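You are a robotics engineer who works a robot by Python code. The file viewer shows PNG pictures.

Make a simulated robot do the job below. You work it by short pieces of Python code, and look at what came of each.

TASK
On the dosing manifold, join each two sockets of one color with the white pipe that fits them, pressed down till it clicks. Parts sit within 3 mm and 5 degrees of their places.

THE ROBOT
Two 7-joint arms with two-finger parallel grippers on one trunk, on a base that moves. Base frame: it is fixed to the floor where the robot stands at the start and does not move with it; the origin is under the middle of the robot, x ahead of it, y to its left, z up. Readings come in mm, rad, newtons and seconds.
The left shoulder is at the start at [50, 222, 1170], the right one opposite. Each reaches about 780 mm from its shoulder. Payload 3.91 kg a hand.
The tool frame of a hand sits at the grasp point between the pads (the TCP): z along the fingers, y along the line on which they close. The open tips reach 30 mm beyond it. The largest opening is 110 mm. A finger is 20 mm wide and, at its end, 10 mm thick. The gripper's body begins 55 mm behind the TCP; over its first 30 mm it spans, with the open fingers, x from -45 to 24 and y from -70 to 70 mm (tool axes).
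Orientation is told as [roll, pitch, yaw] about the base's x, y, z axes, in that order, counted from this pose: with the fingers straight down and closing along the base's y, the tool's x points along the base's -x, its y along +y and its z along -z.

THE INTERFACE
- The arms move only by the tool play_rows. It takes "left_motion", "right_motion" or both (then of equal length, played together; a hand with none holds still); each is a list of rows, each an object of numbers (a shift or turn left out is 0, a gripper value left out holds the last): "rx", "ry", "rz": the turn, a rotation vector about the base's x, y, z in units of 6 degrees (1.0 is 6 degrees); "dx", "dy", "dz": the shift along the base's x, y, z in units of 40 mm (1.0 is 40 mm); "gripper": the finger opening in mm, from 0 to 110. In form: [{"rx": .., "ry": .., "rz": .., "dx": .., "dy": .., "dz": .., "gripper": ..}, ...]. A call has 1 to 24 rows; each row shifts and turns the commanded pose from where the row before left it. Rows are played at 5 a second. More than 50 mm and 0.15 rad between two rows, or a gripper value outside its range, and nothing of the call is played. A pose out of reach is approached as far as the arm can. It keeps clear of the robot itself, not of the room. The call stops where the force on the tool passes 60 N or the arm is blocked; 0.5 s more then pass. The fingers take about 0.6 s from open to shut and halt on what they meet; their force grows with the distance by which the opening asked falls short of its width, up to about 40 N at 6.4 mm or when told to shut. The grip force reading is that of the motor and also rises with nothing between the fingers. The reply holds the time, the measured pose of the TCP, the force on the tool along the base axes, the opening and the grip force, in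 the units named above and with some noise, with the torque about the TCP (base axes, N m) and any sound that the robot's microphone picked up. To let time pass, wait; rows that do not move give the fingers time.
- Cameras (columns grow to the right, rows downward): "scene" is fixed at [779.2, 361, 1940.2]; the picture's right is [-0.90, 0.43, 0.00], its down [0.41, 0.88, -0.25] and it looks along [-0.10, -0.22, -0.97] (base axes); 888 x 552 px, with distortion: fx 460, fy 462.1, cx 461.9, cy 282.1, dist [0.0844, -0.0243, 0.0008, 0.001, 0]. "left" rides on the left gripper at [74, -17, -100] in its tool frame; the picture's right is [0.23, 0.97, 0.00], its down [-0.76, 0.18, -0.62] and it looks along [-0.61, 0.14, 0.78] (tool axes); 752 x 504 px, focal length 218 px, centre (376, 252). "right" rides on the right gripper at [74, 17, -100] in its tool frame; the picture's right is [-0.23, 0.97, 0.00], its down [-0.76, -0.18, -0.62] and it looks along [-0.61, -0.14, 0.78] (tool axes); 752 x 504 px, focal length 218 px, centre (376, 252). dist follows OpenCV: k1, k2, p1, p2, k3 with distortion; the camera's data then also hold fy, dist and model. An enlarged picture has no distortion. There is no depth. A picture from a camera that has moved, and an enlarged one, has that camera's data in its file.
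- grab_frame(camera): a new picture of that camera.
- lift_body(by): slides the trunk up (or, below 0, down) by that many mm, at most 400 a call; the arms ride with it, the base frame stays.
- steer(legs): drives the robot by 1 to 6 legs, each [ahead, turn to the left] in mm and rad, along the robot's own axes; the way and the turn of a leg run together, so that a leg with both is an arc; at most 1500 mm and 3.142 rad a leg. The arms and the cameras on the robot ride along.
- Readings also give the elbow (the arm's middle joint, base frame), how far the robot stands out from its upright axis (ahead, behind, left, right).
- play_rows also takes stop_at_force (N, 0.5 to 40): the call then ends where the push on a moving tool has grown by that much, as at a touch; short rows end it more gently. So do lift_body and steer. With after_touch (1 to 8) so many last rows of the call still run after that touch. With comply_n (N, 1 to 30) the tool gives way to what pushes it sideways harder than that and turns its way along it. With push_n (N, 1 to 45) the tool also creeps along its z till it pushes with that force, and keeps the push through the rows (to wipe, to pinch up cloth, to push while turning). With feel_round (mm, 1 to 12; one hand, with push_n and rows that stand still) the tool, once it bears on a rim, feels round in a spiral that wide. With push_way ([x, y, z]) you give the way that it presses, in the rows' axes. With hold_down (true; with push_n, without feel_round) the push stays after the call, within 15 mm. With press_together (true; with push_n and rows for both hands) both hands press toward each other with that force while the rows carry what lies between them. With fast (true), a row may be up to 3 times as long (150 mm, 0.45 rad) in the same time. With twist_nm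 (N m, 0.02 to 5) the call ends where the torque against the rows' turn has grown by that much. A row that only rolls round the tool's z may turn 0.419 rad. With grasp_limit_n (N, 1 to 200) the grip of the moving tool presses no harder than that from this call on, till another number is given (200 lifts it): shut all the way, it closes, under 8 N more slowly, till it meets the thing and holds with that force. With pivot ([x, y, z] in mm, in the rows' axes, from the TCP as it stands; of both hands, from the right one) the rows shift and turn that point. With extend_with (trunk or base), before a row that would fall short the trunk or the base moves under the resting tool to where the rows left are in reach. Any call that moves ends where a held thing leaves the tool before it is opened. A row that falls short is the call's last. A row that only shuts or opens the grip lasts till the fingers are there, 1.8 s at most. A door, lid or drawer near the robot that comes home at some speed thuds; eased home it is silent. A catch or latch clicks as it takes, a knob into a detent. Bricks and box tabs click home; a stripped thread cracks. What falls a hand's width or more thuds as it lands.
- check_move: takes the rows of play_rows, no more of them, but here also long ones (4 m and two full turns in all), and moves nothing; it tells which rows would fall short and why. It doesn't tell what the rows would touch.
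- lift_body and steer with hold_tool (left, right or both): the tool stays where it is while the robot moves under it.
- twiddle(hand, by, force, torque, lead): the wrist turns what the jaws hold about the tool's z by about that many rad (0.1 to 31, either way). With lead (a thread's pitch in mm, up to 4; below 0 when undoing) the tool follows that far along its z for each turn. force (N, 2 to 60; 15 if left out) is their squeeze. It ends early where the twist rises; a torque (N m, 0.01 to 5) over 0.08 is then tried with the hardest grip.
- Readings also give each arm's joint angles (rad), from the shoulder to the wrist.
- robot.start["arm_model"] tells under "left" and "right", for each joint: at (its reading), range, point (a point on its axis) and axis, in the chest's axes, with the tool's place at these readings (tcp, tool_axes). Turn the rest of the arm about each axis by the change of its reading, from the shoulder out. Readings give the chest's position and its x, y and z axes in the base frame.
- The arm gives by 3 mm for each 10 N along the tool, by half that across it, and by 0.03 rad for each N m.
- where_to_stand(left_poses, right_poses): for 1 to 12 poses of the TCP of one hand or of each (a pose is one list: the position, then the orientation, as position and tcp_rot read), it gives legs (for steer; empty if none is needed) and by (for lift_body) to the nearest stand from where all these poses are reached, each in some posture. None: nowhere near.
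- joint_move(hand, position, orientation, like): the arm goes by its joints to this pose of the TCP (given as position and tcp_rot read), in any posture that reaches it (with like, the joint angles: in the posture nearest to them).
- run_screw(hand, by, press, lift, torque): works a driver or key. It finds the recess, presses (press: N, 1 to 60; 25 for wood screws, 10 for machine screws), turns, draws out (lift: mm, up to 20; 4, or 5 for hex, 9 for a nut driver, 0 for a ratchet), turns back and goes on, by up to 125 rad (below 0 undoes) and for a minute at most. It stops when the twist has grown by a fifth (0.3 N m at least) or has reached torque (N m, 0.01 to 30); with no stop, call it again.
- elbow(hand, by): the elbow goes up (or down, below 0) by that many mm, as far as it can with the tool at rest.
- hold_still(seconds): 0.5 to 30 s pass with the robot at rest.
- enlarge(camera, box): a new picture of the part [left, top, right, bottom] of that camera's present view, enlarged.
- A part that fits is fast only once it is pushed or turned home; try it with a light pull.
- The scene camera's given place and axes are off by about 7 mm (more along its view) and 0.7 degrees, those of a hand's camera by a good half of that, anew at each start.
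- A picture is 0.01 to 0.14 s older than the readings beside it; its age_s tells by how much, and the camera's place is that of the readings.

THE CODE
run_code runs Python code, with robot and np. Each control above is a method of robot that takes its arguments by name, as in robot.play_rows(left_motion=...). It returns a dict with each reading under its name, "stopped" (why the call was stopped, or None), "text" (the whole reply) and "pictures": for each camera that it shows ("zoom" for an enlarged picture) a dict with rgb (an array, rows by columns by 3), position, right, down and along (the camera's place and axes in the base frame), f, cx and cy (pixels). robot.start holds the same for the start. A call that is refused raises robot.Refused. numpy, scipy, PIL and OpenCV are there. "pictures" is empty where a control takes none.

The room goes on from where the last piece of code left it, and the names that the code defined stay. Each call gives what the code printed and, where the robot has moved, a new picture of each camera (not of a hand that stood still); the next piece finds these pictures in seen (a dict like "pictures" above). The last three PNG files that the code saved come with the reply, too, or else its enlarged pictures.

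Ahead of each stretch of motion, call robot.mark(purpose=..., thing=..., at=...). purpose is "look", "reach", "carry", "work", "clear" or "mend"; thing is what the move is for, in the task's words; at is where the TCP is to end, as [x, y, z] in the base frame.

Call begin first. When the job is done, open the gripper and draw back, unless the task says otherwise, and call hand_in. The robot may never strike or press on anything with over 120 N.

Request:
begin()

```text
The code runs in /workdir/runs/start0.
time_s: 0.0
left_position: [387.0, 210.2, 1092.7]
left_tcp_rot: [-0.001, 0.001, 0.002]
left_contact_force: [-0.2, -0.4, -0.7]
left_torque: [0.0, 0.01, -0.01]
left_width: 109.7
left_grasp_force: 0.1
left_joint angles: [1.752, 0.923, -1.396, 1.974, 1.803, -1.817, 1.091]
left_elbow: [239.3, 447.1, 1208.0]
right_position: [386.6, -116.2, 1061.3]
right_tcp_rot: [0.002, -0.002, -0.002]
right_contact_force: [-0.1, -0.6, 0.6]
right_torque: [0.0, 0.0, -0.03]
right_width: 110.0
right_grasp_force: 0.1
right_joint angles: [1.634, 0.648, -1.367, 1.955, -1.431, 1.775, -1.813]
right_elbow: [298.1, -387.6, 1190.4]
trunk travel left (down, up): [-412.0, 71.0]
robot x, y, heading: [-1.9, -2.0, -0.003]
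stands out: [434.0, 293.0, 512.0, 449.0]
chest position: [-0.5, 0.2, 1169.8]
chest axes: [[1.0, 0.0, 0.0], [0.0, 1.0, 0.0], [0.0, 0.0, 1.0]]
at 0 s; pictures: scene, right, left
```

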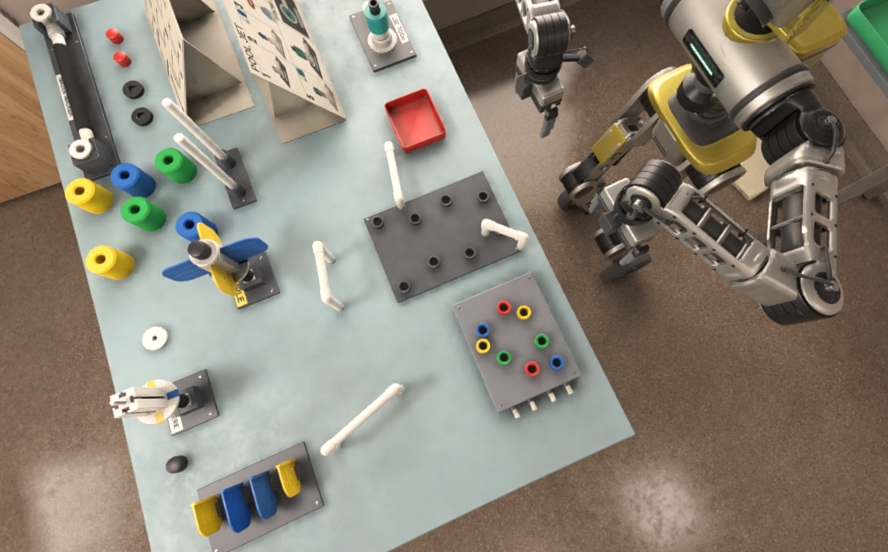

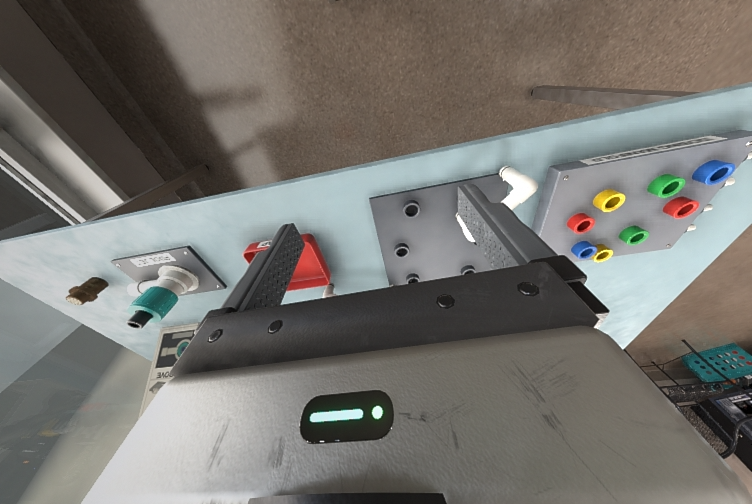

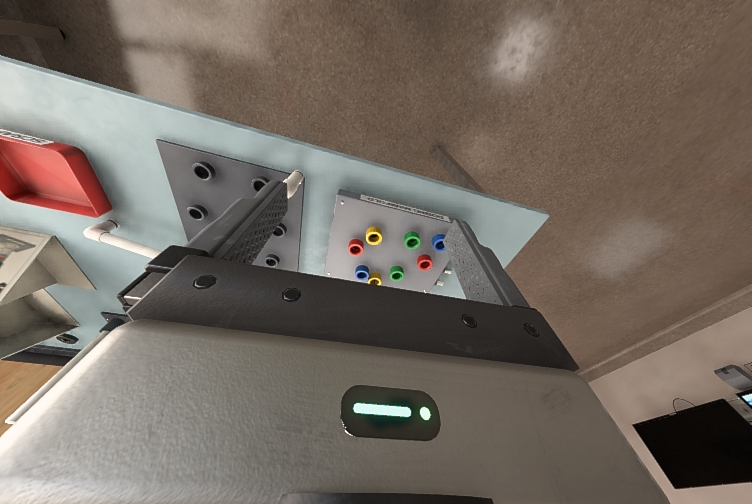

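```python
from PIL import Image
import cv2, json
print(robot.start.keys())
S=robot.start['pictures']
for k,v in S.items(): print(k,{a:b for a,b in v.items() if a!='rgb'})
def save(p,n): Image.fromarray(p['rgb']).save(n)
z1=robot.enlarge(camera='scene',box=[440,260,600,420])['pictures']['zoom']
z2=robot.enlarge(camera='scene',box=[350,130,540,320])['pictures']['zoom']
z3=robot.enlarge(camera='scene',box=[270,220,450,470])['pictures']['zoom']
for z in (z1,z2,z3): print(z['rgb'].shape,{a:b for a,b in z.items() if a!='rgb'})
```

```text
dict_keys(['stopped', 'text', 'time_s', 'left_position', 'left_tcp_rot', 'left_contact_force', 'left_torque', 'left_width', 'left_grasp_force', 'left_joint angles', 'left_elbow', 'right_position', 'right_tcp_rot', 'right_contact_force', 'right_torque', 'right_width', 'right_grasp_force', 'right_joint angles', 'right_elbow', 'trunk travel left (down, up)', 'robot x, y, heading', 'stands out', 'chest position', 'chest axes', 'pictures', 'arm_model'])
scene {'position': array([ 779.2,  361. , 1940.2]), 'right': array([-0.9049,  0.4256,  0.    ]), 'down': array([ 0.4125,  0.8771, -0.2462]), 'along': array([-0.1048, -0.2228, -0.9692]), 'f': 460.0, 'cx': 461.9, 'cy': 282.1, 'fy': 462.1, 'dist': array([ 0.0844, -0.0243,  0.0008,  0.001 ,  0.    ]), 'model': 'radial', 'age_s': 0.037}
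right {'position': array([ 311.2,  -98.8, 1160.6]), 'right': array([0.2293, 0.9734, 0.0016]), 'down': array([ 0.7596, -0.18  ,  0.6249]), 'along': array([ 0.6085, -0.1421, -0.7807]), 'f': 217.8, 'cx': 376.0, 'cy': 252.0, 'age_s': 0.055}
left {'position': array([ 313. ,  193. , 1194.8]), 'right': array([-0.2281,  0.9736, -0.0015]), 'down': array([0.7611, 0.1792, 0.6234]), 'along': array([ 0.6072,  0.141 , -0.7819]), 'f': 217.8, 'cx': 376.0, 'cy': 252.0, 'age_s': 0.028}
(549, 888, 3) {'position': array([ 779.2,  361. , 1940.2]), 'right': array([-0.9049,  0.4256,  0.    ]), 'down': array([ 0.4125,  0.8771, -0.2462]), 'along': array([-0.1048, -0.2228, -0.9692]), 'f': 1597.3, 'cx': 244.2, 'cy': 76.3, 'age_s': 0.037}
(549, 888, 3) {'position': array([ 779.2,  361. , 1940.2]), 'right': array([-0.9049,  0.4256,  0.    ]), 'down': array([ 0.4125,  0.8771, -0.2462]), 'along': array([-0.1048, -0.2228, -0.9692]), 'f': 1345.0, 'cx': 492.9, 'cy': 439.1, 'age_s': 0.037}
(549, 888, 3) {'position': array([ 779.2,  361. , 1940.2]), 'right': array([-0.9049,  0.4256,  0.    ]), 'down': array([ 0.4125,  0.8771, -0.2462]), 'along': array([-0.1048, -0.2228, -0.9692]), 'f': 1026.5, 'cx': 668.4, 'cy': 137.7, 'age_s': 0.037}
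at 0 s; pictures: 002_zoom.png, 003_zoom.png, 004_zoom.png
```

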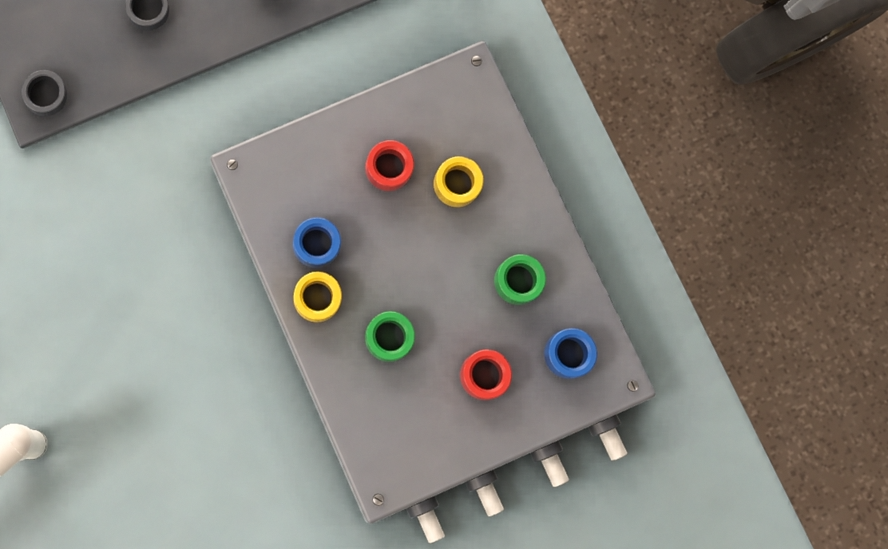

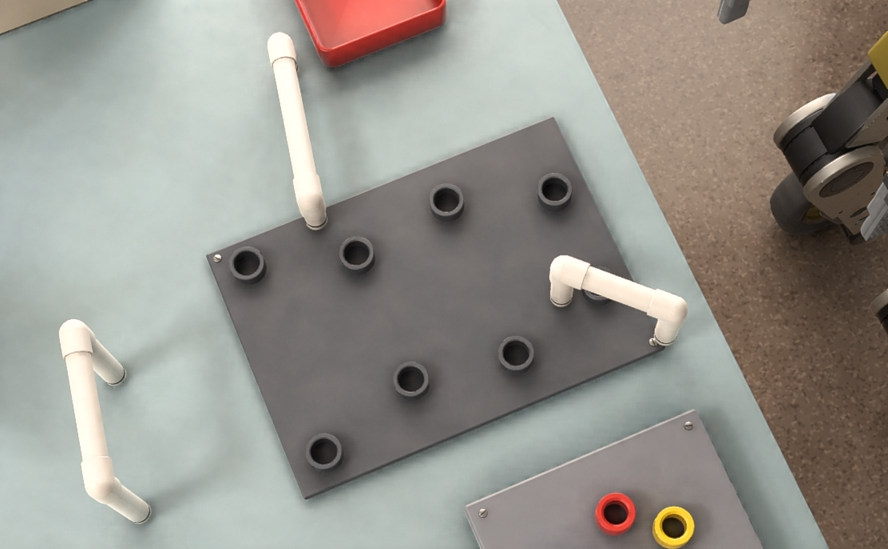

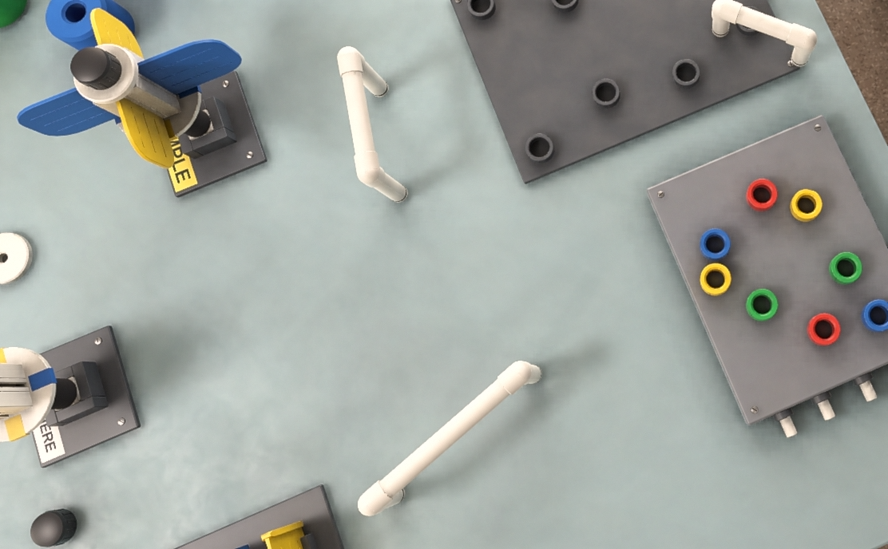

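```python
Z={}
def zoom(cam,box,name=None):
    z=robot.enlarge(camera=cam,box=box)['pictures']['zoom']
    if name: Z[name]=z; save(z,name+'.png')
    return z
zoom('scene',[465,205,545,260],'A')
zoom('scene',[355,135,435,215],'B')
zoom('scene',[290,235,370,315],'C')
```

```text
at 0 s; pictures: A.png, B.png, C.png
```

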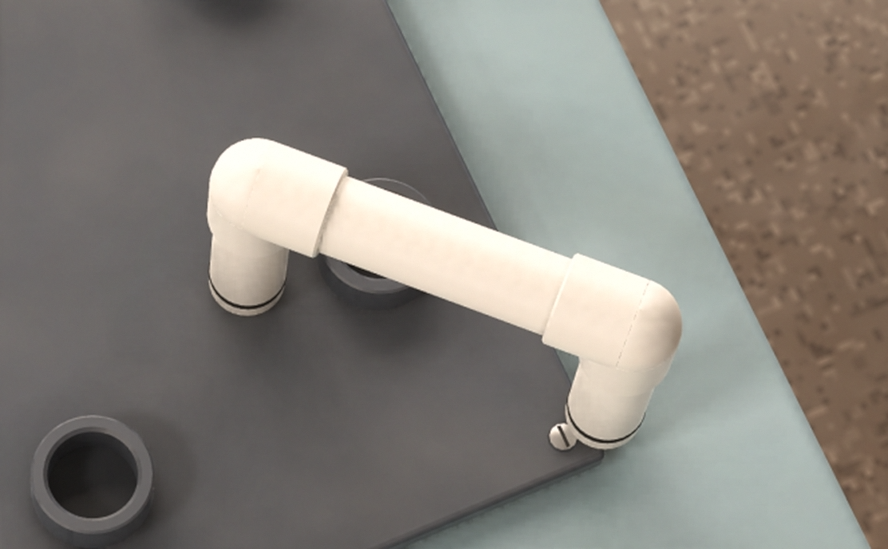

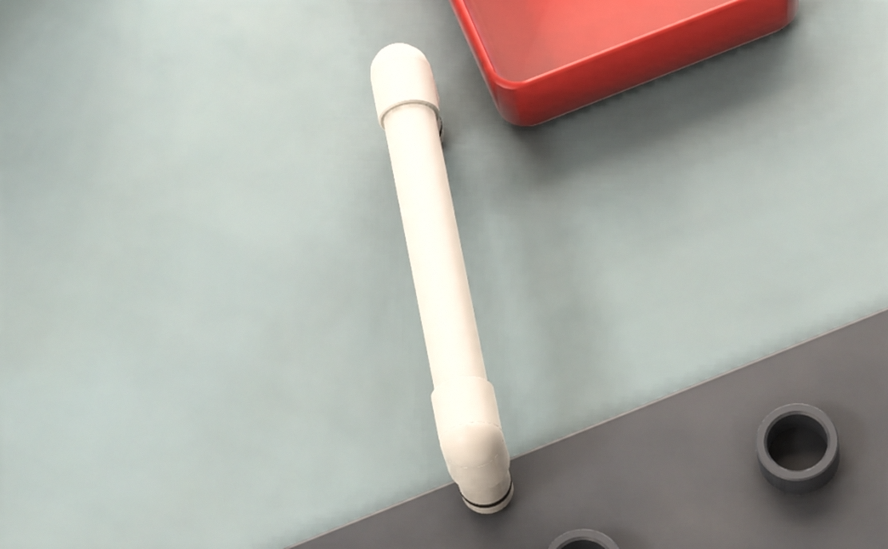

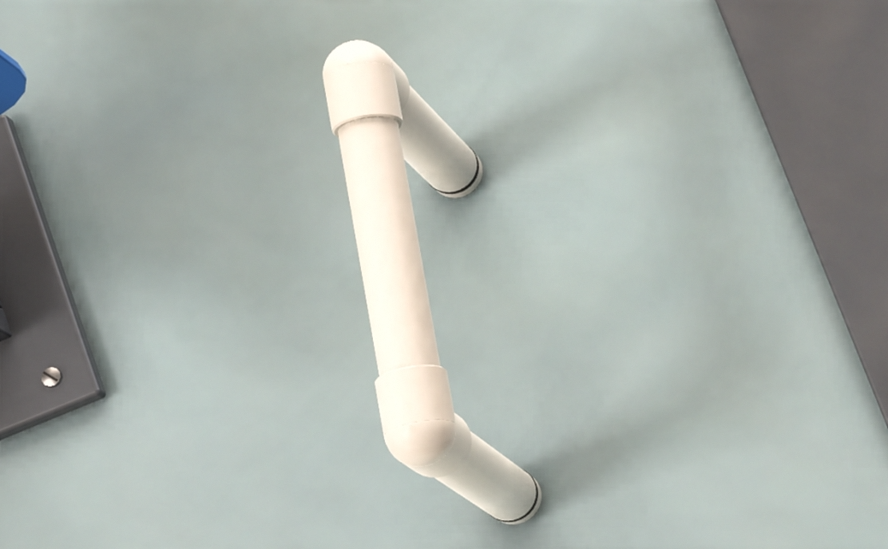

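```python
zoom('scene',[310,375,415,465],'D')
zoom('left',[320,180,480,300],'ML')
zoom('right',[520,120,752,280],'MR')
```

```text
at 0 s; pictures: D.png, ML.png, MR.png
```

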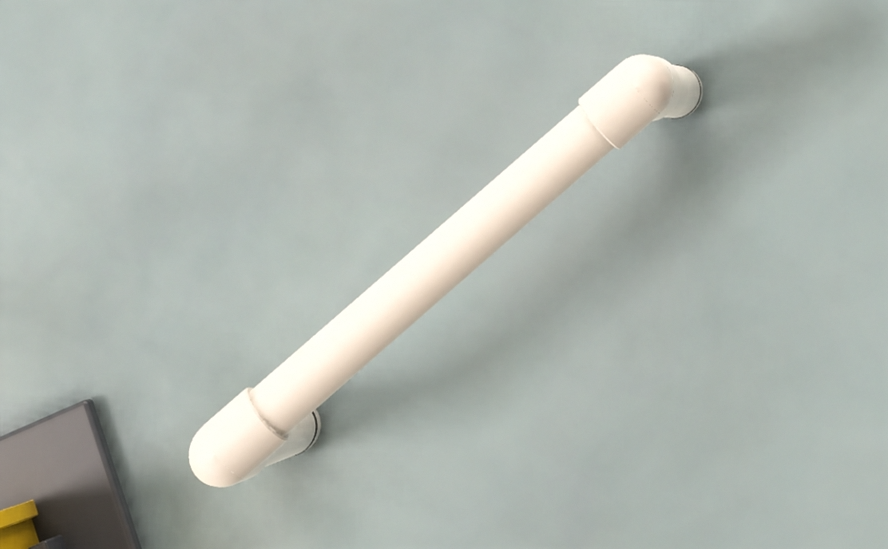

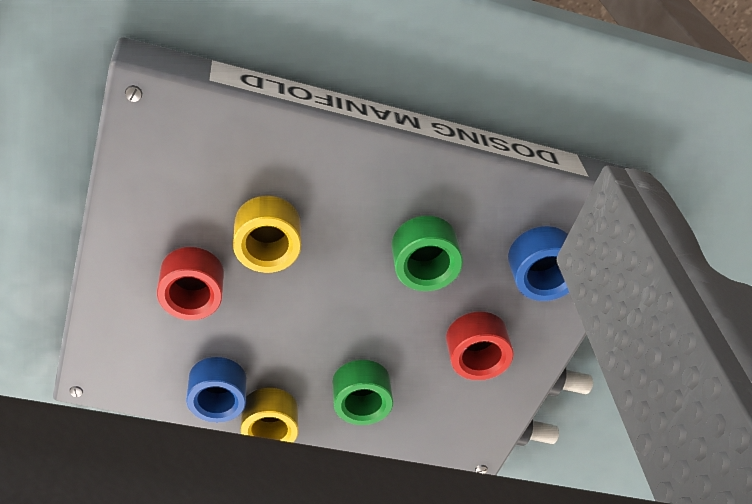

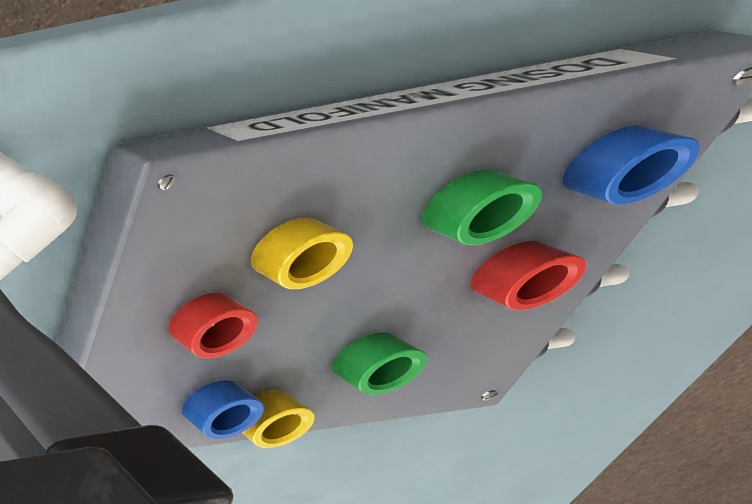

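```python
Z['MS']=z1; Z['RS']=z2; Z['DS']=z3
def ray(p,u,v):
    if 'dist' in p and p.get('dist') is not None:
        K=np.array([[p['f'],0,p['cx']],[0,p['fy'],p['cy']],[0,0,1]])
        x,y=cv2.undistortPoints(np.array([[[u,v]]],float),K,np.array(p['dist']))[0,0]
    else: x,y=(u-p['cx'])/p['f'],(v-p['cy'])/p['f']
    d=np.array(p['along'])+x*np.array(p['right'])+y*np.array(p['down'])
    return np.array(p['position'],float),d/np.linalg.norm(d)
def proj(p,X):
    d=np.atleast_2d(X)-p['position']
    z=d@p['along']
    return np.stack([p['cx']+p['f']*(d@p['right'])/z,p['cy']+p['f']*(d@p['down'])/z],-1)
def atz(p,u,v,z):
    o,d=ray(p,u,v); return o+d*(z-o[2])/d[2]
def tri(obs):
    A=np.zeros((3,3));b=np.zeros(3);R=[ray(*o) for o in obs]
    for o,d in R:
        M=np.eye(3)-np.outer(d,d);A+=M;b+=M@o
    X=np.linalg.solve(A,b)
    return X,[round(float(np.linalg.norm(np.cross(X-o,d))),1) for o,d in R]
np.set_printoptions(precision=2,suppress=True,linewidth=150)
pts={'r1':[(389,163),(189,295),(227,331)],'y1':[(458.5,179),(266,244),(316,260)],'g1':[(520,277),(428,263),(500,213)],
'b1':[(571,351),(545,273),(654,170)],'r2':[(486,373),(483,356),(545,283)],'g2':[(389,335),(363,403),(393,372)],'y2':[(317,295),(269,430),(283,426)],'b2':[(316,240),(215,400),(234,417)],
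's1':[(476,61),(133,94),(166,182)],'s2':[(232,164),(75,392),None],'s3':[(378,499),(481,469),(489,395)],'s4':[(632,386),None,(743,75)]}
for k,v in pts.items():
    obs=[(Z[n],*uv) for n,uv in zip(['MS','ML','MR'],v) if uv]
    print(k,*tri(obs), tri(obs[1:]) if len(obs)==3 else '')
zoom('right',[360,150,560,290],'RR')
zoom('left',[140,125,330,280],'RL')
zoom('left',[50,190,190,280],'BL')
```

```text
r1 [593.62 211.32 836.47] [3.9, 4.1, 3.2] (array([596.3 , 215.08, 832.47]), [2.7, 2.7])
y1 [555.35 241.51 836.53] [3.0, 4.0, 2.3] (array([559.14, 245.99, 830.94]), [1.9, 1.9])
g1 [548.2  320.19 836.23] [2.4, 4.0, 2.6] (array([552.58, 326.22, 829.78]), [2.0, 2.0])
b1 [540.42 378.69 836.28] [1.2, 3.2, 2.6] (array([543.87, 383.86, 831.23]), [2.3, 2.3])
r2 [599.31 368.18 835.37] [2.2, 4.1, 2.8] (array([605.27, 375.68, 828.2 ]), [2.1, 2.1])
g2 [647.15 317.46 835.27] [2.7, 3.7, 2.7] (array([651.39, 322.34, 830.57]), [2.3, 2.3])
y2 [679.74 272.19 834.67] [3.1, 3.9, 3.3] (array([683.62, 276.27, 830.6 ]), [2.8, 2.8])
b2 [663.49 238.12 835.46] [3.7, 3.6, 3.1] (array([666.11, 241.63, 832.24]), [2.4, 2.4])
s1 [501.91 167.84 819.11] [3.4, 4.7, 2.0] (array([506.19, 171.88, 811.48]), [1.4, 1.4])
s2 [693.26 161.61 821.15] [3.1, 3.1] 
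s3 [701.55 411.32 816.32] [1.5, 3.9, 3.3] (array([707.52, 417.44, 810.79]), [3.0, 3.0])
s4 [509.3  416.53 813.82] [1.0, 1.0]
at 0 s; pictures: RR.png, RL.png, BL.png
```

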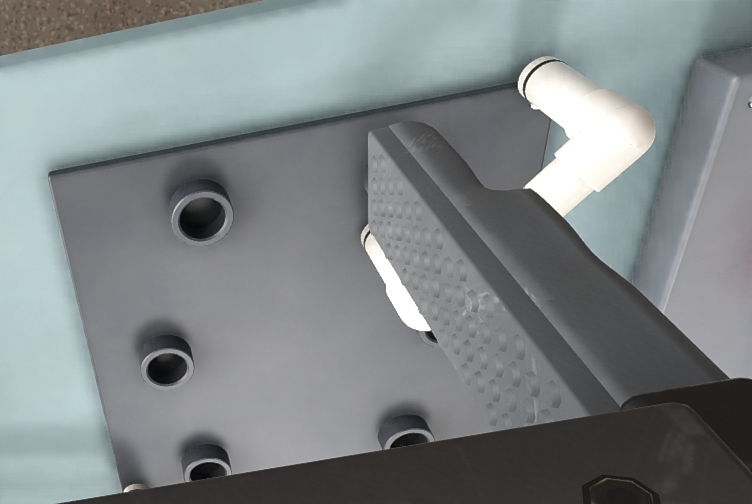

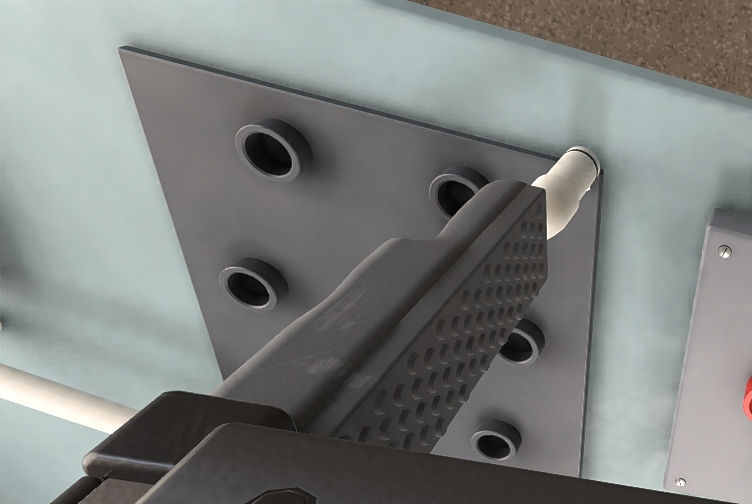

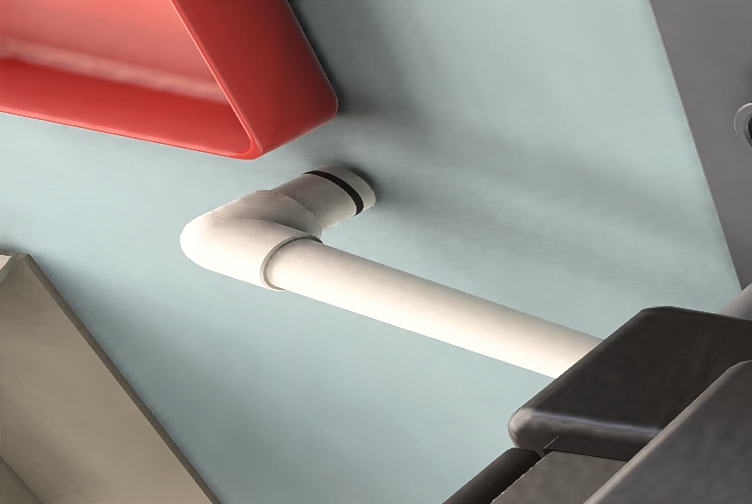

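```python
from scipy.optimize import least_squares
from scipy.spatial.transform import Rotation as Rot
camof={'MS':'scene','RS':'scene','DS':'scene','A':'scene','B':'scene','C':'scene','D':'scene','ML':'left','RL':'left','BL':'left','MR':'right','RR':'right'}
for n in ['ML','RL','BL','MR','RR']: print(n,Z[n]['position'],Z[n]['along']*1000,Z[n]['right']*1000,Z[n]['f'])
print(json.dumps(robot.start['arm_model']['left'],default=lambda a:np.array(a).tolist()))
zoom('scene',[500,100,760,320],'base')
zoom('left',[400,100,600,260],'leg')
zoom('right',[60,200,360,380],'RR2')
```

```text
ML [ 313.   193.  1194.8] [ 607.2  141.  -781.9] [-228.1  973.6   -1.5] 914.9
RL [ 313.   193.  1194.8] [ 607.2  141.  -781.9] [-228.1  973.6   -1.5] 708.3
BL [ 313.   193.  1194.8] [ 607.2  141.  -781.9] [-228.1  973.6   -1.5] 1170.1
MR [ 311.2  -98.8 1160.6] [ 608.5 -142.1 -780.7] [229.3 973.4   1.6] 686.2
RR [ 311.2  -98.8 1160.6] [ 608.5 -142.1 -780.7] [229.3 973.4   1.6] 784.2
{"at": [1.75144, 0.9231, -1.39574, 1.97309, 1.80205, -1.81741, 1.09013], "range": [[-1.15192, 2.96706], [-0.40143, 2.56563], [-2.56563, 2.56563], [0.03491, 2.51327], [-2.86234, 2.86234], [-2.00713, 2.00713], [-3.00197, 3.00197]], "point": [[50.0, 157.8, 0.0], [50.0, 222.2, 0.0], [103.0, 293.4, 9.7], [241.5, 447.7, 38.5], [299.6, 378.5, 65.5], [387.7, 210.3, 113.5], [387.7, 210.3, 58.5]], "axis": [[0.0, -1.0, 0.0], [-0.1797, 0.0, 0.9837], [-0.5936, -0.7975, -0.1084], [0.3135, -0.1051, -0.9437], [-0.4496, 0.859, -0.245], [-0.886, -0.4637, 0.0001], [-0.0003, 0.0008, 1.0]], "slides": [false, false, false, false, false, false, false], "tcp": [387.7, 210.2, -76.5], "tool_axes": [[-1.0, -0.0015, -0.0003], [-0.0015, 1.0, -0.0008], [0.0003, -0.0008, -1.0]]}
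at 0 s; pictures: base.png, leg.png, RR2.png
```

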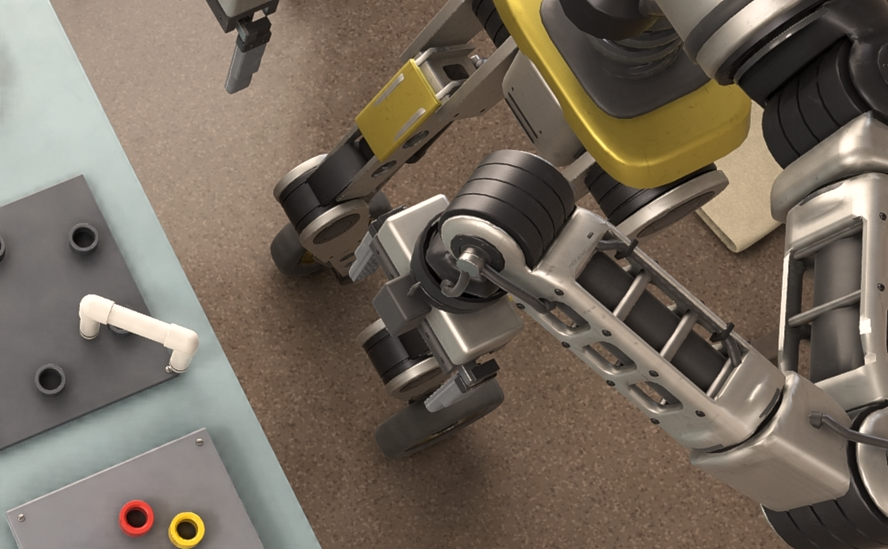

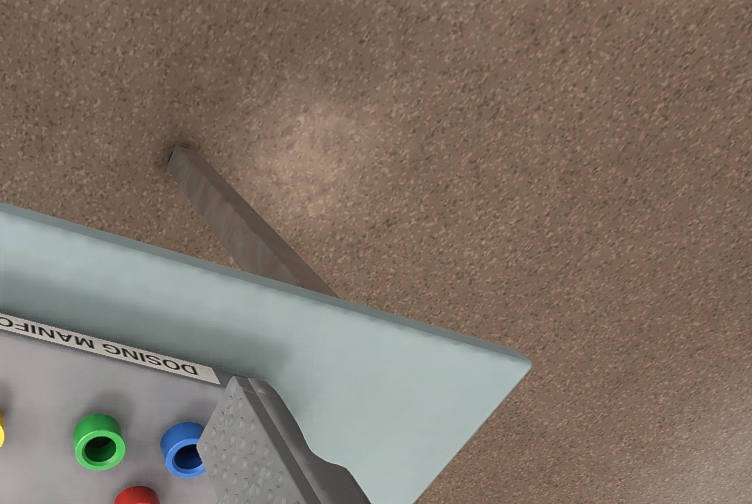

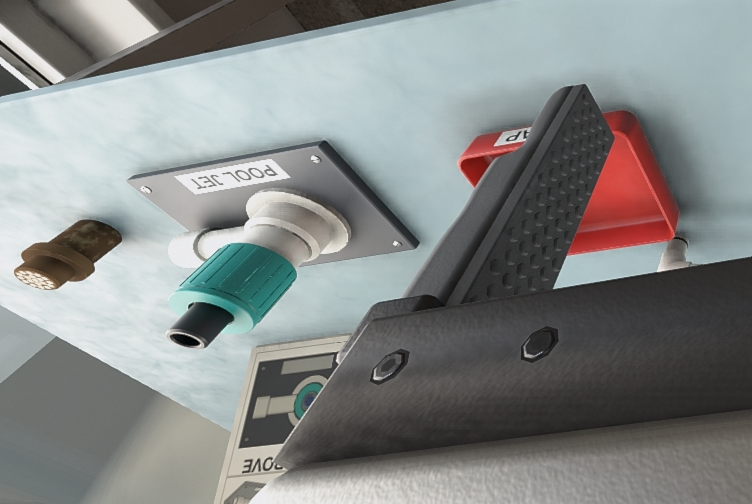

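```python
from scipy import ndimage as ndi
zoom('scene',[465,290,575,385],'MS2')
zoom('left',[340,220,455,290],'ML2')
zoom('right',[560,150,740,270],'MR2')
def colscore(rgb,c):
    f=rgb.astype(float)+8; s=f.sum(2); r,g,b=f[...,0]/s,f[...,1]/s,f[...,2]/s
    return {'r':r-np.maximum(g,b),'g':g-np.maximum(r,b),'b':b-r,'y':np.minimum(r,g)-b}[c]
def cylres(o,D,c,z0,z1,R):
    a=o[:2]+D[:,:2]*((z0-o[2])/D[:,2])[:,None]; b=o[:2]+D[:,:2]*((z1-o[2])/D[:,2])[:,None]
    ab=b-a; t=np.clip(((c-a)*ab).sum(1)/(ab*ab).sum(1),0,1)
    return np.linalg.norm(a+ab*t[:,None]-c,axis=1)-R
def rays(p,uv):
    uv=np.atleast_2d(uv)
    D=p['along']+((uv[:,0]-p['cx'])/p['f'])[:,None]*p['right']+((uv[:,1]-p['cy'])/p['f'])[:,None]*p['down']
    return np.array(p['position'],float),D/np.linalg.norm(D,axis=1)[:,None]
for n in ['MS2','ML2','MR2']:
    im=Z[n]['rgb']; print(n,Z[n]['f'])
```

```text
MS2 2684.4
ML2 1424.4
MR2 910.1
at 0 s; pictures: MS2.png, ML2.png, MR2.png
```

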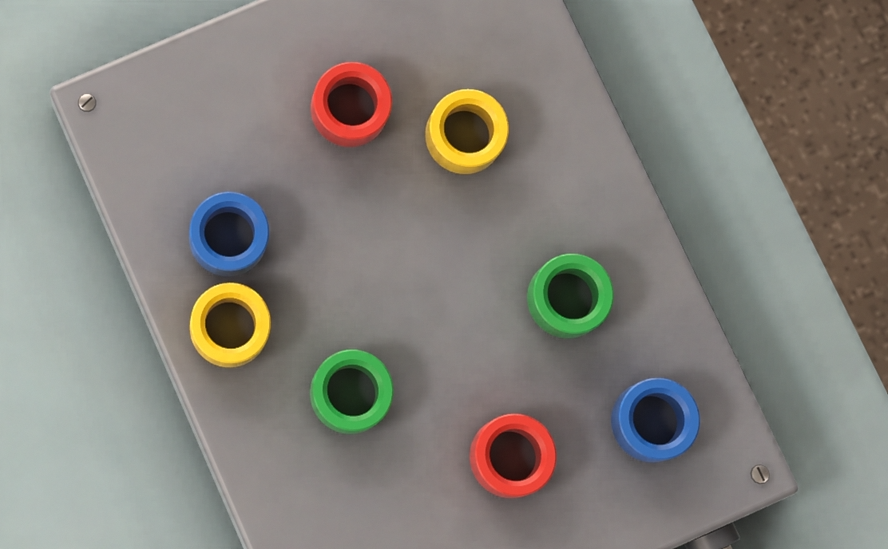

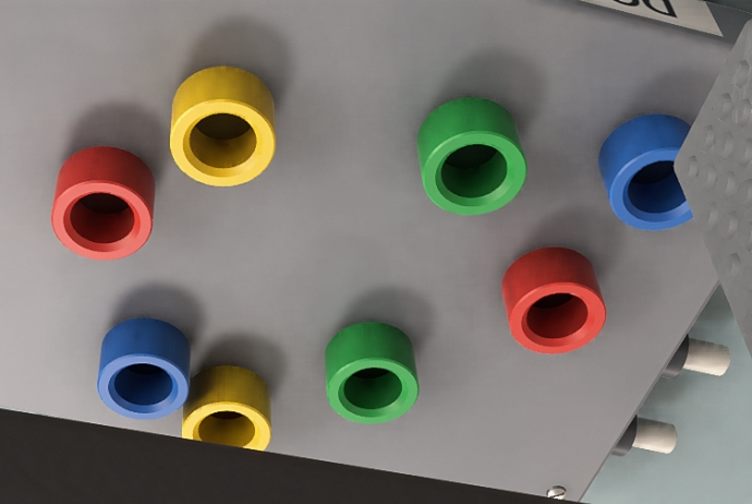

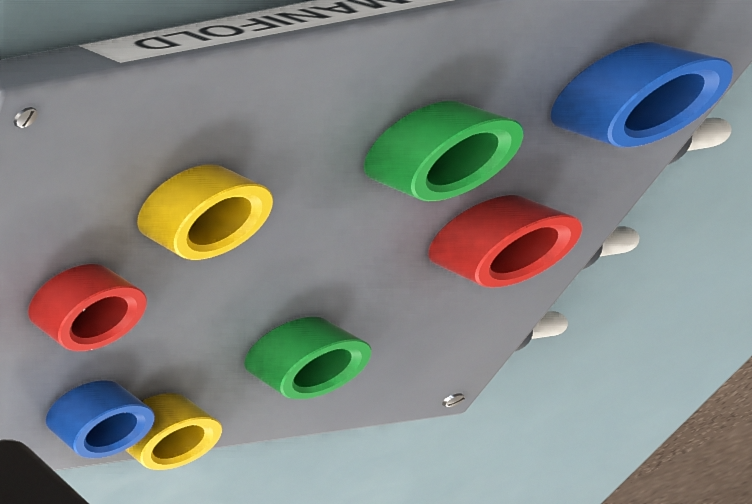

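```python
def chroma(rgb,c):
    f=rgb.astype(float); r,g,b=f[...,0],f[...,1],f[...,2]
    return {'r':r-(g+b)/2,'g':g-(r+b)/2,'b':b-r,'y':(r+g)/2-b}[c]
def sock_contour(p,k,uv,n=60):
    c=k[0]; sc=ndi.gaussian_filter(colscore(p['rgb'],c),0.7)
    m=ndi.binary_fill_holes(ndi.binary_closing(sc>{'r':.2,'g':.09,'b':.16,'y':.13}[c],iterations=1))
    m=ndi.binary_opening(m,iterations=1)
    L,nn=ndi.label(m); H,W=m.shape
    if nn==0: return None
    u,v=int(round(uv[0])),int(round(uv[1]))
    if not(0<=u<W and 0<=v<H): return None
    dist,idx=ndi.distance_transform_edt(L==0,return_indices=True)
    if dist[v,u]>25: return None
    l=L[idx[0][v,u],idx[1][v,u]]; mm=(L==l)
    cs=max(cv2.findContours(mm.astype(np.uint8),cv2.RETR_EXTERNAL,cv2.CHAIN_APPROX_NONE)[0],key=len)[:,0,:].astype(float)
    sm=ndi.gaussian_filter1d(cs,3,axis=0,mode='wrap'); t=np.roll(sm,-1,0)-np.roll(sm,1,0); t/=np.linalg.norm(t,axis=1)[:,None]+1e-9
    nrm=np.stack([-t[:,1],t[:,0]],1)
    if ((sm-sm.mean(0))*nrm).sum()<0: nrm=-nrm
    ch=chroma(p['rgb'],c); out=[]; s=np.linspace(-4,4,33)
    for i in np.linspace(0,len(sm)-1,n).astype(int):
        q=sm[i]+s[:,None]*nrm[i]
        if q.min()<1 or q[:,0].max()>W-2 or q[:,1].max()>H-2: continue
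        pr=ndi.map_coordinates(ch,[q[:,1],q[:,0]],order=1); hi,lo=pr[4:9].mean(),pr[-5:].mean()
        if hi-lo<20: continue
        h=(hi+lo)/2; j=np.where((pr[:-1]>=h)&(pr[1:]<h))[0]
        if len(j)==0: continue
        j=j[-1]; out.append(sm[i]+nrm[i]*(s[j]+0.25*(pr[j]-h)/(pr[j]-pr[j+1])))
    return np.array(out)
SK=['r1','r2','y1','y2','g1','g2','b1','b2']
X0={k:tri([(Z[n],*uv) for n,uv in zip(['MS','ML','MR'],v) if uv])[0] for k,v in pts.items()}
cont={}
for n in ['MS2','ML2','MR2']:
    for k in SK: cont[n,k]=sock_contour(Z[n],k,proj(Z[n],X0[k])[0])
camof.update({'MS2':'scene','ML2':'left','MR2':'right','leg':'left','RR2':'right','S0':'scene'})
Z['S0']=S['scene']
# single-camera fits with z-top fixed, to see shapes
for n in ['MS2','ML2','MR2']:
    def f(x):
        return np.concatenate([cylres(*rays(Z[n],cont[n,k]),x[2+2*i:4+2*i],833-x[1],833,x[0]) for i,k in enumerate(SK)])
    r=least_squares(f,np.r_[16,18,np.concatenate([X0[k][:2] for k in SK])],loss='soft_l1',f_scale=.3)
    r=least_squares(f,r.x,loss='cauchy',f_scale=.15)
    P=r.x[2:].reshape(4,2,2); d=P[:,1]-P[:,0]
    print(n,r.x[:2],np.median(abs(r.fun)),np.linalg.norm(d,axis=1),np.degrees(np.arctan2(d[:,1],d[:,0])),P.mean(1).ravel())
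zoom('scene',[345,0,455,155],'JS')
zoom('scene',[580,400,660,460],'CS')
```

```text
MS2 [16.3  18.99] 0.06829610386283314 [159.51 129.56  99.9  190.77] [ 88.08  13.66  -1.95 -48.98] [595.72 287.14 617.   253.95 596.68 316.97 601.34 306.94]
ML2 [16.22 19.1 ] 0.0541042850893767 [158.82 129.28  99.57 189.78] [ 87.75  13.47  -2.1  -49.22] [602.41 294.37 623.6  261.3  603.61 324.11 608.19 313.99]
MR2 [15.92 18.75] 0.05480705131916874 [155.38 126.28  97.43 186.32] [ 88.3   13.62  -2.03 -48.83] [596.5  289.75 617.42 257.48 597.34 318.95 601.94 309.05]
at 0 s; pictures: JS.png, CS.png
```

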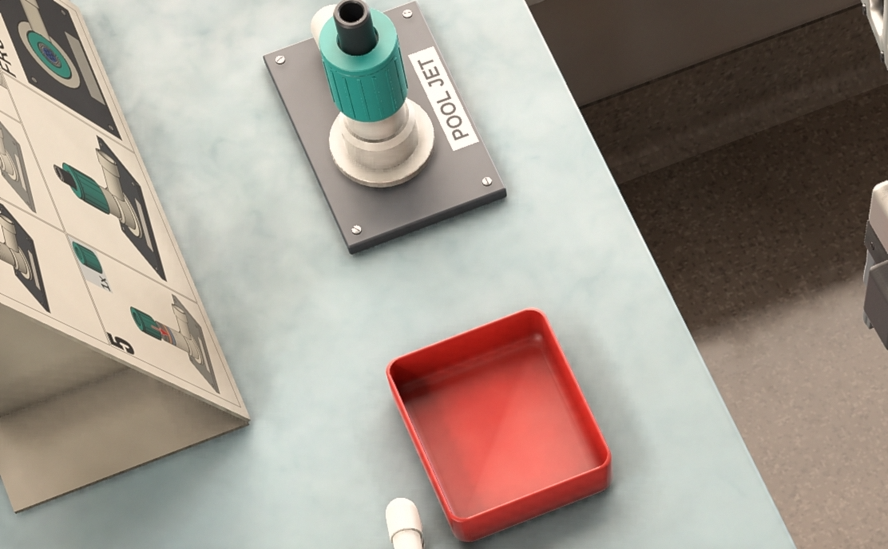

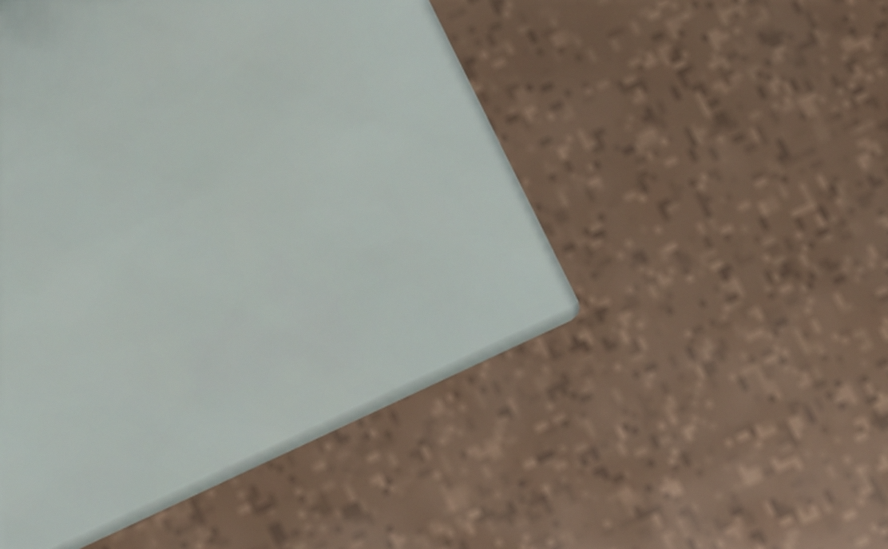

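```python
import time
for i in range(3):
    r=robot.grab_frame(camera='left'); print(r.keys()) if i==0 else None
    print(r['text'][:300]); p=r['pictures']['left']; print(p['position'],p['along']*1000)
```

```text
dict_keys(['stopped', 'text', 'taken', 'pictures'])
taken
[ 313.   193.  1194.8] [ 607.2  141.  -781.9]
taken
[ 313.   193.  1194.8] [ 607.2  141.  -781.9]
taken
[ 313.   193.  1194.8] [ 607.2  141.  -781.9]
at 0 s; pictures: none, as the robot has not moved
```

```python
stn={n:(camof[n],0) for n in camof}; stn['JS']=stn['CS']=('scene',0)
def corr(p,c):
    B=np.stack([p['right'],p['down'],p['along']],1); U,_,Vt=np.linalg.svd(B); B=U@Vt
    B2=B@Rot.from_rotvec(c[3:6]/1000).as_matrix()
    q=dict(p); q['position']=p['position']+B@c[:3]; q['right'],q['down'],q['along']=B2.T
    return q
PO={'s1':{'MS':(476,61),'ML':(133,94),'MR2':(24.5,117.5)},'s2':{'MS2':(86.5,102.5),'ML':(75.5,392)},'s3':{'MS':(378,499),'ML2':(556,493),'MR2':(454,401)},'s4':{'MS2':(759.5,474)},
'k1':{'RS':(554.5,189),'RL':(267,153.5),'RR':(201.5,218.5)},'k2':{'RS':(446.5,200),'RL':(248,287),'RR':(167.5,369)},'k3':{'RS':(410.5,378.5),'RL':(493.5,443.5)},
'c1':{'RS':(554,118),'RL':(118.5,48),'RR':(49,174)},
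'j1':{'JS':(486.5,181),'RR2':(315,159)},'j2':{'JS':(356.5,230),'RR2':(396,243)},'j3':{'JS':(407.5,13.5),'RR2':(145.5,189.5)}}
grp={'s':0,'k':1,'j':2,'c':3}
def BA(verbose=True):
    global CAL,SP,ZT,PP,ST,SR,SH
    stations=sorted({stn[n] for n in set([a for a,b in cont]+[n for v in PO.values() for n in v]) if stn[n][0]!='scene'})
    pk=list(PO); 
    P0=np.array([atz(Z[list(PO[k])[0]],*list(PO[k].values())[0],800)[:2] for k in pk])
    x0=np.r_[np.zeros(18),16.2,19,833,814,800,795,790,np.concatenate([X0[k][:2] for k in SK]),P0.ravel(),np.zeros(6*len(stations))]
    o1=25;o2=41;o3=41+2*len(pk); ci={'scene':0,'left':6,'right':12}
    def cam(x,n):
        s=stn[n]; c=x[ci[s[0]]:ci[s[0]]+6].copy()
        if s in stations: i=stations.index(s); c+=x[o3+6*i:o3+6*i+6]
        return corr(Z[n],c)
    def f(x,sc):
        C={}; out=[]
        def g(n):
            if n not in C: C[n]=cam(x,n)
            return C[n]
        for (n,k),uv in cont.items():
            if uv is None or len(uv)<5: continue
            i=SK.index(k); e=cylres(*rays(g(n),uv),x[o1+2*i:o1+2*i+2],x[20]-x[19],x[20],x[18])
            out.append(np.sign(e)*sc*np.sqrt(np.log1p((e/sc)**2))/0.4)
        for i,k in enumerate(pk):
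            X=np.r_[x[o2+2*i:o2+2*i+2],x[21+grp[k[0]]]]
            for n,uv in PO[k].items(): out.append((proj(g(n),X)[0]-uv)/0.8)
        out.append(x[0:6]/[5,5,9,9,9,9]); out.append(x[6:12]/[3,3,4,5,5,5]); out.append(x[12:18]/[3,3,4,5,5,5])
        out.append(x[o3:]/np.tile([.7,.7,.7,1.5,1.5,1.5],len(stations)))
        P=x[o1:o2].reshape(4,2,2); out.append((np.linalg.norm(P[:,1]-P[:,0],axis=1)-[160,130,100,190])/LSIG)
        return np.concatenate(out)
    x=x0
    for sc in (5,.5,.15): r=least_squares(f,x,args=(sc,),method='lm'); x=r.x
    sd=np.sqrt(np.diag(np.linalg.inv(r.jac.T@r.jac)))
    CAL={k:x[v:v+6] for k,v in ci.items()}; SP={k:x[o1+2*i:o1+2*i+2] for i,k in enumerate(SK)}; ZT=x[20]; SR=x[18]; SH=x[19]
    ST={s:x[o3+6*i:o3+6*i+6] for i,s in enumerate(stations)}
    PP={k:np.r_[x[o2+2*i:o2+2*i+2],x[21+grp[k[0]]]] for i,k in enumerate(pk)}
    if verbose:
        print('cost',r.cost,len(r.fun)); print(CAL); print('sd',sd[:27]); print('R,h,z',x[18:25]); print(ST)
        P=x[o1:o2].reshape(4,2,2); d=P[:,1]-P[:,0]
        for i in range(4): print(SK[2*i][0],P[i].ravel(),'mid',P[i].mean(0),'L %.2f ang %.2f'%(np.linalg.norm(d[i]),np.degrees(np.arctan2(d[i,1],d[i,0]))))
def CC(n):
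    s=stn[n]; return corr(Z[n],CAL[s[0]]+ST.get(s,0))
LSIG=100; BA(); LSIG=.3; BA(); print(PP)
print(tri([(CC('CS'),575,305),(CC('leg'),530,366)]))
print('table leg foot',atz(CC('leg'),182,152,0))
```

```text
cost 81.74909981461322 1503
{'scene': array([ 4.62,  7.22,  8.9 , -0.21, -4.69,  3.6 ]), 'left': array([-1.13,  0.49,  0.96,  2.46, -0.46, -1.62]), 'right': array([-1.86,  1.11, -2.39, -1.11,  0.39,  5.13])}
sd [3.56 3.09 6.62 1.61 2.67 3.25 2.24 2.14 2.66 1.8  2.52 2.75 2.45 2.17 2.73 1.58 2.39 2.72 0.13 0.15 3.94 4.07 4.15 4.29 4.28 2.96 2.41]
R,h,z [ 16.12  18.97 833.98 815.37 805.42 795.81 791.08]
{('left', 0): array([-0.06,  0.03,  0.03,  0.22, -0.04, -0.15]), ('right', 0): array([-0.1 ,  0.06, -0.07, -0.1 ,  0.03,  0.46])}
r [598.05 213.5  603.8  371.14] mid [600.93 292.32] L 157.75 ang 87.91
y [559.66 244.51 684.21 274.45] mid [621.94 259.48] L 128.10 ang 13.52
g [552.66 323.68 651.32 320.07] mid [601.99 321.88] L 98.72 ang -2.10
b [544.92 383.18 668.21 240.55] mid [606.57 311.86] L 188.54 ang -49.16
cost 87.30787292372024 1503
{'scene': array([ 2.69,  9.43, -0.33, -0.9 , -5.57,  3.82]), 'left': array([ 0.06,  0.21,  1.11,  2.28, -0.03, -1.51]), 'right': array([-3.71,  0.61, -1.85, -1.3 ,  0.53,  5.27])}
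sd [3.37 2.69 2.6  1.55 2.57 3.24 2.08 2.14 2.66 1.78 2.52 2.75 2.07 2.16 2.7  1.57 2.39 2.72 0.03 0.06 2.55 2.57 2.59 2.71 2.66 2.32 2.16]
R,h,z [ 16.31  19.18 829.66 810.83 800.68 790.81 786.12]
{('left', 0): array([ 0.  ,  0.01,  0.03,  0.21, -0.  , -0.14]), ('right', 0): array([-0.2 ,  0.03, -0.06, -0.12,  0.05,  0.47])}
r [600.86 215.16 606.69 374.64] mid [603.77 294.9 ] L 159.58 ang 87.91
y [562.03 246.53 688.04 276.84] mid [625.03 261.68] L 129.60 ang 13.53
g [554.96 326.61 654.75 322.97] mid [604.86 324.79] L 99.85 ang -2.09
b [547.16 386.77 671.8  242.57] mid [609.48 314.67] L 190.61 ang -49.16
{'s1': array([507.44, 171.48, 810.83]), 's2': array([701.03, 164.78, 810.83]), 's3': array([710.12, 417.76, 810.83]), 's4': array([516.63, 424.93, 810.83]), 'k1': array([512.6 , -81.72, 800.68]), 'k2': array([ 605.91, -114.66,  800.68]), 'k3': array([705.1 ,  26.19, 800.68]), 'c1': array([ 477.76, -153.38,  786.12]), 'j1': array([ 503.9 , -574.03,  790.81]), 'j2': array([ 614.14, -577.52,  790.81]), 'j3': array([ 497.32, -749.69,  790.81])}
(array([452.54, 606.11, 779.75]), [0.7, 0.7])
table leg foot [509.11 561.53   0.  ]
at 0 s; pictures: none, as the robot has not moved
```

```python
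LSIG=100; BA(False)
print(tri([(CC('CS'),575,305),(CC('leg'),530,366)]))
def raysegd(o,D,a,b):
    # distance between rays and the segment a-b
    u=b-a; w=a-o
    wp=w-(D@w)[:,None]*D; up=u-(D@u)[:,None]*D
    t=np.clip(-(wp*up).sum(1)/((up*up).sum(1)+1e-12),0,1)
    return np.linalg.norm(wp+t[:,None]*up,axis=1)
def raycyl(o,D,a,b,R):
    # signed distance (across the ray) to a flat-ended cylinder's outline
    u=b-a; Lc=np.linalg.norm(u); u=u/Lc
    cs=D@u; e1=u-cs[:,None]*D; sn=np.linalg.norm(e1,axis=1); e1=e1/(sn[:,None]+1e-12); e2=np.cross(D,e1)
    w=o-(a+b)/2; s=np.abs(e1@w)-Lc/2*sn; t=np.abs(e2@w); bb=np.maximum(R*np.abs(cs),1e-3)
    th=np.linspace(0,np.pi/2,46)
    return np.max(s[:,None]*np.sin(th)+t[:,None]*np.cos(th)-np.sqrt((bb[:,None]*np.sin(th))**2+(R*np.cos(th))**2),axis=1)
def pipe_pts(c,R,L,H):
    e1=c-R[:,0]*L/2; e2=c+R[:,0]*L/2
    return e1,e2,e1-R[:,2]*H,e2-R[:,2]*H
def pipe_parts(o,D,c,R,L,H,sh):
    r,re,le,lv=sh; e1,e2,f1,f2=pipe_pts(c,R,L,H); ax,up=R[:,0],R[:,2]
    return np.stack([raycyl(o,D,e1,e2,r),raycyl(o,D,e1,f1,r),raycyl(o,D,e2,f2,r),raysegd(o,D,e1,e1+1e-3*ax)-re,raysegd(o,D,e2,e2+1e-3*ax)-re,
       raycyl(o,D,e1,e1+ax*le,re),raycyl(o,D,e2,e2-ax*le,re),raycyl(o,D,e1,e1-up*lv,re),raycyl(o,D,e2,e2-up*lv,re)])
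def pipe_res(*a): return pipe_parts(*a).min(0)
def pR(yaw,tilt,lean): return Rot.from_euler('ZYX',[yaw,tilt,lean],degrees=True).as_matrix()
def pipe_mask(p,seed):
    f=ndi.gaussian_filter(p['rgb'].astype(float),(0.8,0.8,0)); r,g,b=f[...,0],f[...,1],f[...,2]
    m=((r-g>-1)&(r>150)&(r-b>5)&(r-g<35))|(f.min(2)>225)
    m=ndi.binary_fill_holes(ndi.binary_closing(m,iterations=3)); m=ndi.binary_opening(m,iterations=3)
    L,_=ndi.label(m); return L==L[seed[1],seed[0]]
def mcont(m,step=4):
    return max(cv2.findContours(m.astype(np.uint8),cv2.RETR_EXTERNAL,cv2.CHAIN_APPROX_NONE)[0],key=len)[::step,0,:].astype(float)
def overlay(p,c,R,L,H,sh,im=None,col=(255,0,0)):
    im=p['rgb'].copy() if im is None else im; Hh,W=im.shape[:2]
    q=proj(p,np.array(pipe_pts(c,R,L,H))); pad=p['f']*25/np.min((np.array(pipe_pts(c,R,L,H))-p['position'])@p['along'])
    u0,v0=np.maximum(q.min(0)-pad,0).astype(int); u1,v1=np.minimum(q.max(0)+pad,[W,Hh]).astype(int)
    if u1<=u0 or v1<=v0: return im
    uu,vv=np.meshgrid(np.arange(u0,u1),np.arange(v0,v1)); uv=np.stack([uu.ravel(),vv.ravel()],1).astype(float)
    e=np.concatenate([pipe_res(*rays(p,uv[i:i+40000]),c,R,L,H,sh) for i in range(0,len(uv),40000)]).reshape(uu.shape)<0
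    ed=e&~ndi.binary_erosion(e,border_value=1); im[v0:v1,u0:u1][ed]=col; return im
LEN={k:np.linalg.norm(SP[k+'1']-SP[k+'2']) for k in 'rygb'}
ini={'A':((255,185),(635,325),(247,283),(605,412),791,791),'B':((401,72),(476,455),(418,125),(488,490),785,791),'C':((358,75),(422,440),(452,170),(510,495),785,785),'D':((642,85),(220,457),(677,92),(295,430),785,785)}
for k,(e1,e2,f1,f2,za,zb) in ini.items():
    p=CC(k); F1=atz(p,*f1,za); F2=atz(p,*f2,zb)
    hs=[]
    for e,F in ((e1,F1),(e2,F2)):
        zz=np.arange(800,960.); d=[np.linalg.norm(atz(p,*e,z)[:2]-F[:2]) for z in zz]; hs.append((zz[np.argmin(d)]-F[2],round(min(d),1)))
    print(k,F1,F2,np.linalg.norm(F1-F2),hs)
```

```text
(array([451.38, 600.  , 784.62]), [0.7, 0.7])
A [547.64  11.18 791.  ] [479.41  82.89 791.  ] 98.98700237882773 [(np.float64(69.0), np.float64(1.1)), (np.float64(66.00000000000023), np.float64(0.5))]
B [ 678.52 -309.65  785.  ] [ 715.87 -151.9   791.  ] 162.2184047262972 [(np.float64(40.0), np.float64(0.4)), (np.float64(32.0), np.float64(0.3))]
C [938.11 -96.62 785.  ] [964.27  28.63 785.  ] 127.96035725901055 [(np.float64(113.0), np.float64(0.9)), (np.float64(106.0), np.float64(2.7))]
D [905.48 278.94 785.  ] [1086.32  331.6   785.  ] 188.34970109970362 [(np.float64(94.0), np.float64(0.4)), (np.float64(99.0), np.float64(0.2))]
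at 0 s; pictures: none, as the robot has not moved
```

```python
col={'A':'g','B':'r','C':'y','D':'b'}
seeds={'A':(440,255),'B':(435,250),'C':(390,250),'D':(440,265)}
PC={k:mcont(pipe_mask(Z[k],seeds[k])) for k in col}
ZTAB=785
def unpackP(x,i,k):
    cx,cy,yaw,H,L=x[4+5*i:9+5*i]; za,zb=ini[k][4:]
    tilt=-np.degrees(np.arcsin((zb-za)/L)); R=pR(yaw,tilt,0)
    return np.array([cx,cy,(za+zb)/2+H]),R,L,H
x0=[8.5,10,22,22]
for k,H in zip('ABCD',[70,45,112,95]):
    e1,e2=[atz(CC(k),*e,ini[k][4]+H) for e in ini[k][:2]]; d=e2-e1
    x0+=[*((e1+e2)/2)[:2],np.degrees(np.arctan2(d[1],d[0])),H,LEN[col[k]]]
RY={k:rays(CC(k),PC[k]) for k in col}
def f(x): return np.concatenate([pipe_res(*RY[k],*unpackP(x,i,k),x[:4]) for i,k in enumerate('ABCD')])
r=least_squares(f,x0,loss='soft_l1',f_scale=.5); r=least_squares(f,r.x,loss='cauchy',f_scale=.3)
print(r.x[:4],np.median(abs(r.fun)),LEN); print(r.x[4:].reshape(4,5)); xp=r.x; SHP=xp[:4]
ims=[]
for i,k in enumerate('ABCD'):
    im=overlay(CC(k),*unpackP(xp,i,k),SHP)
    for u,v in PC[k].astype(int): im[v,u]=(0,0,255)
    ims.append(im)
Image.fromarray(np.vstack([np.hstack(ims[:2]),np.hstack(ims[2:])])).save('ov.png')
Image.fromarray(np.hstack([overlay(CC('RR'),*unpackP(xp,0,'A'),SHP),overlay(CC('BL'),*unpackP(xp,1,'B'),SHP)])).save('ov2.png')
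```

```text
[ 9.92 11.71 19.53 19.27] 0.10982305621752353 {'r': np.float64(157.74861743648668), 'y': np.float64(128.09814478576567), 'g': np.float64(98.7213482605188), 'b': np.float64(188.53663892045742)}
[[ 513.55   45.91  132.79   65.13   99.33]
 [ 697.31 -233.4    76.72   37.52  158.72]
 [ 952.17  -35.15   78.23  110.19  128.25]
 [ 998.39  303.99   15.89   81.84  189.97]]
at 0 s; pictures: ov.png, ov2.png
```

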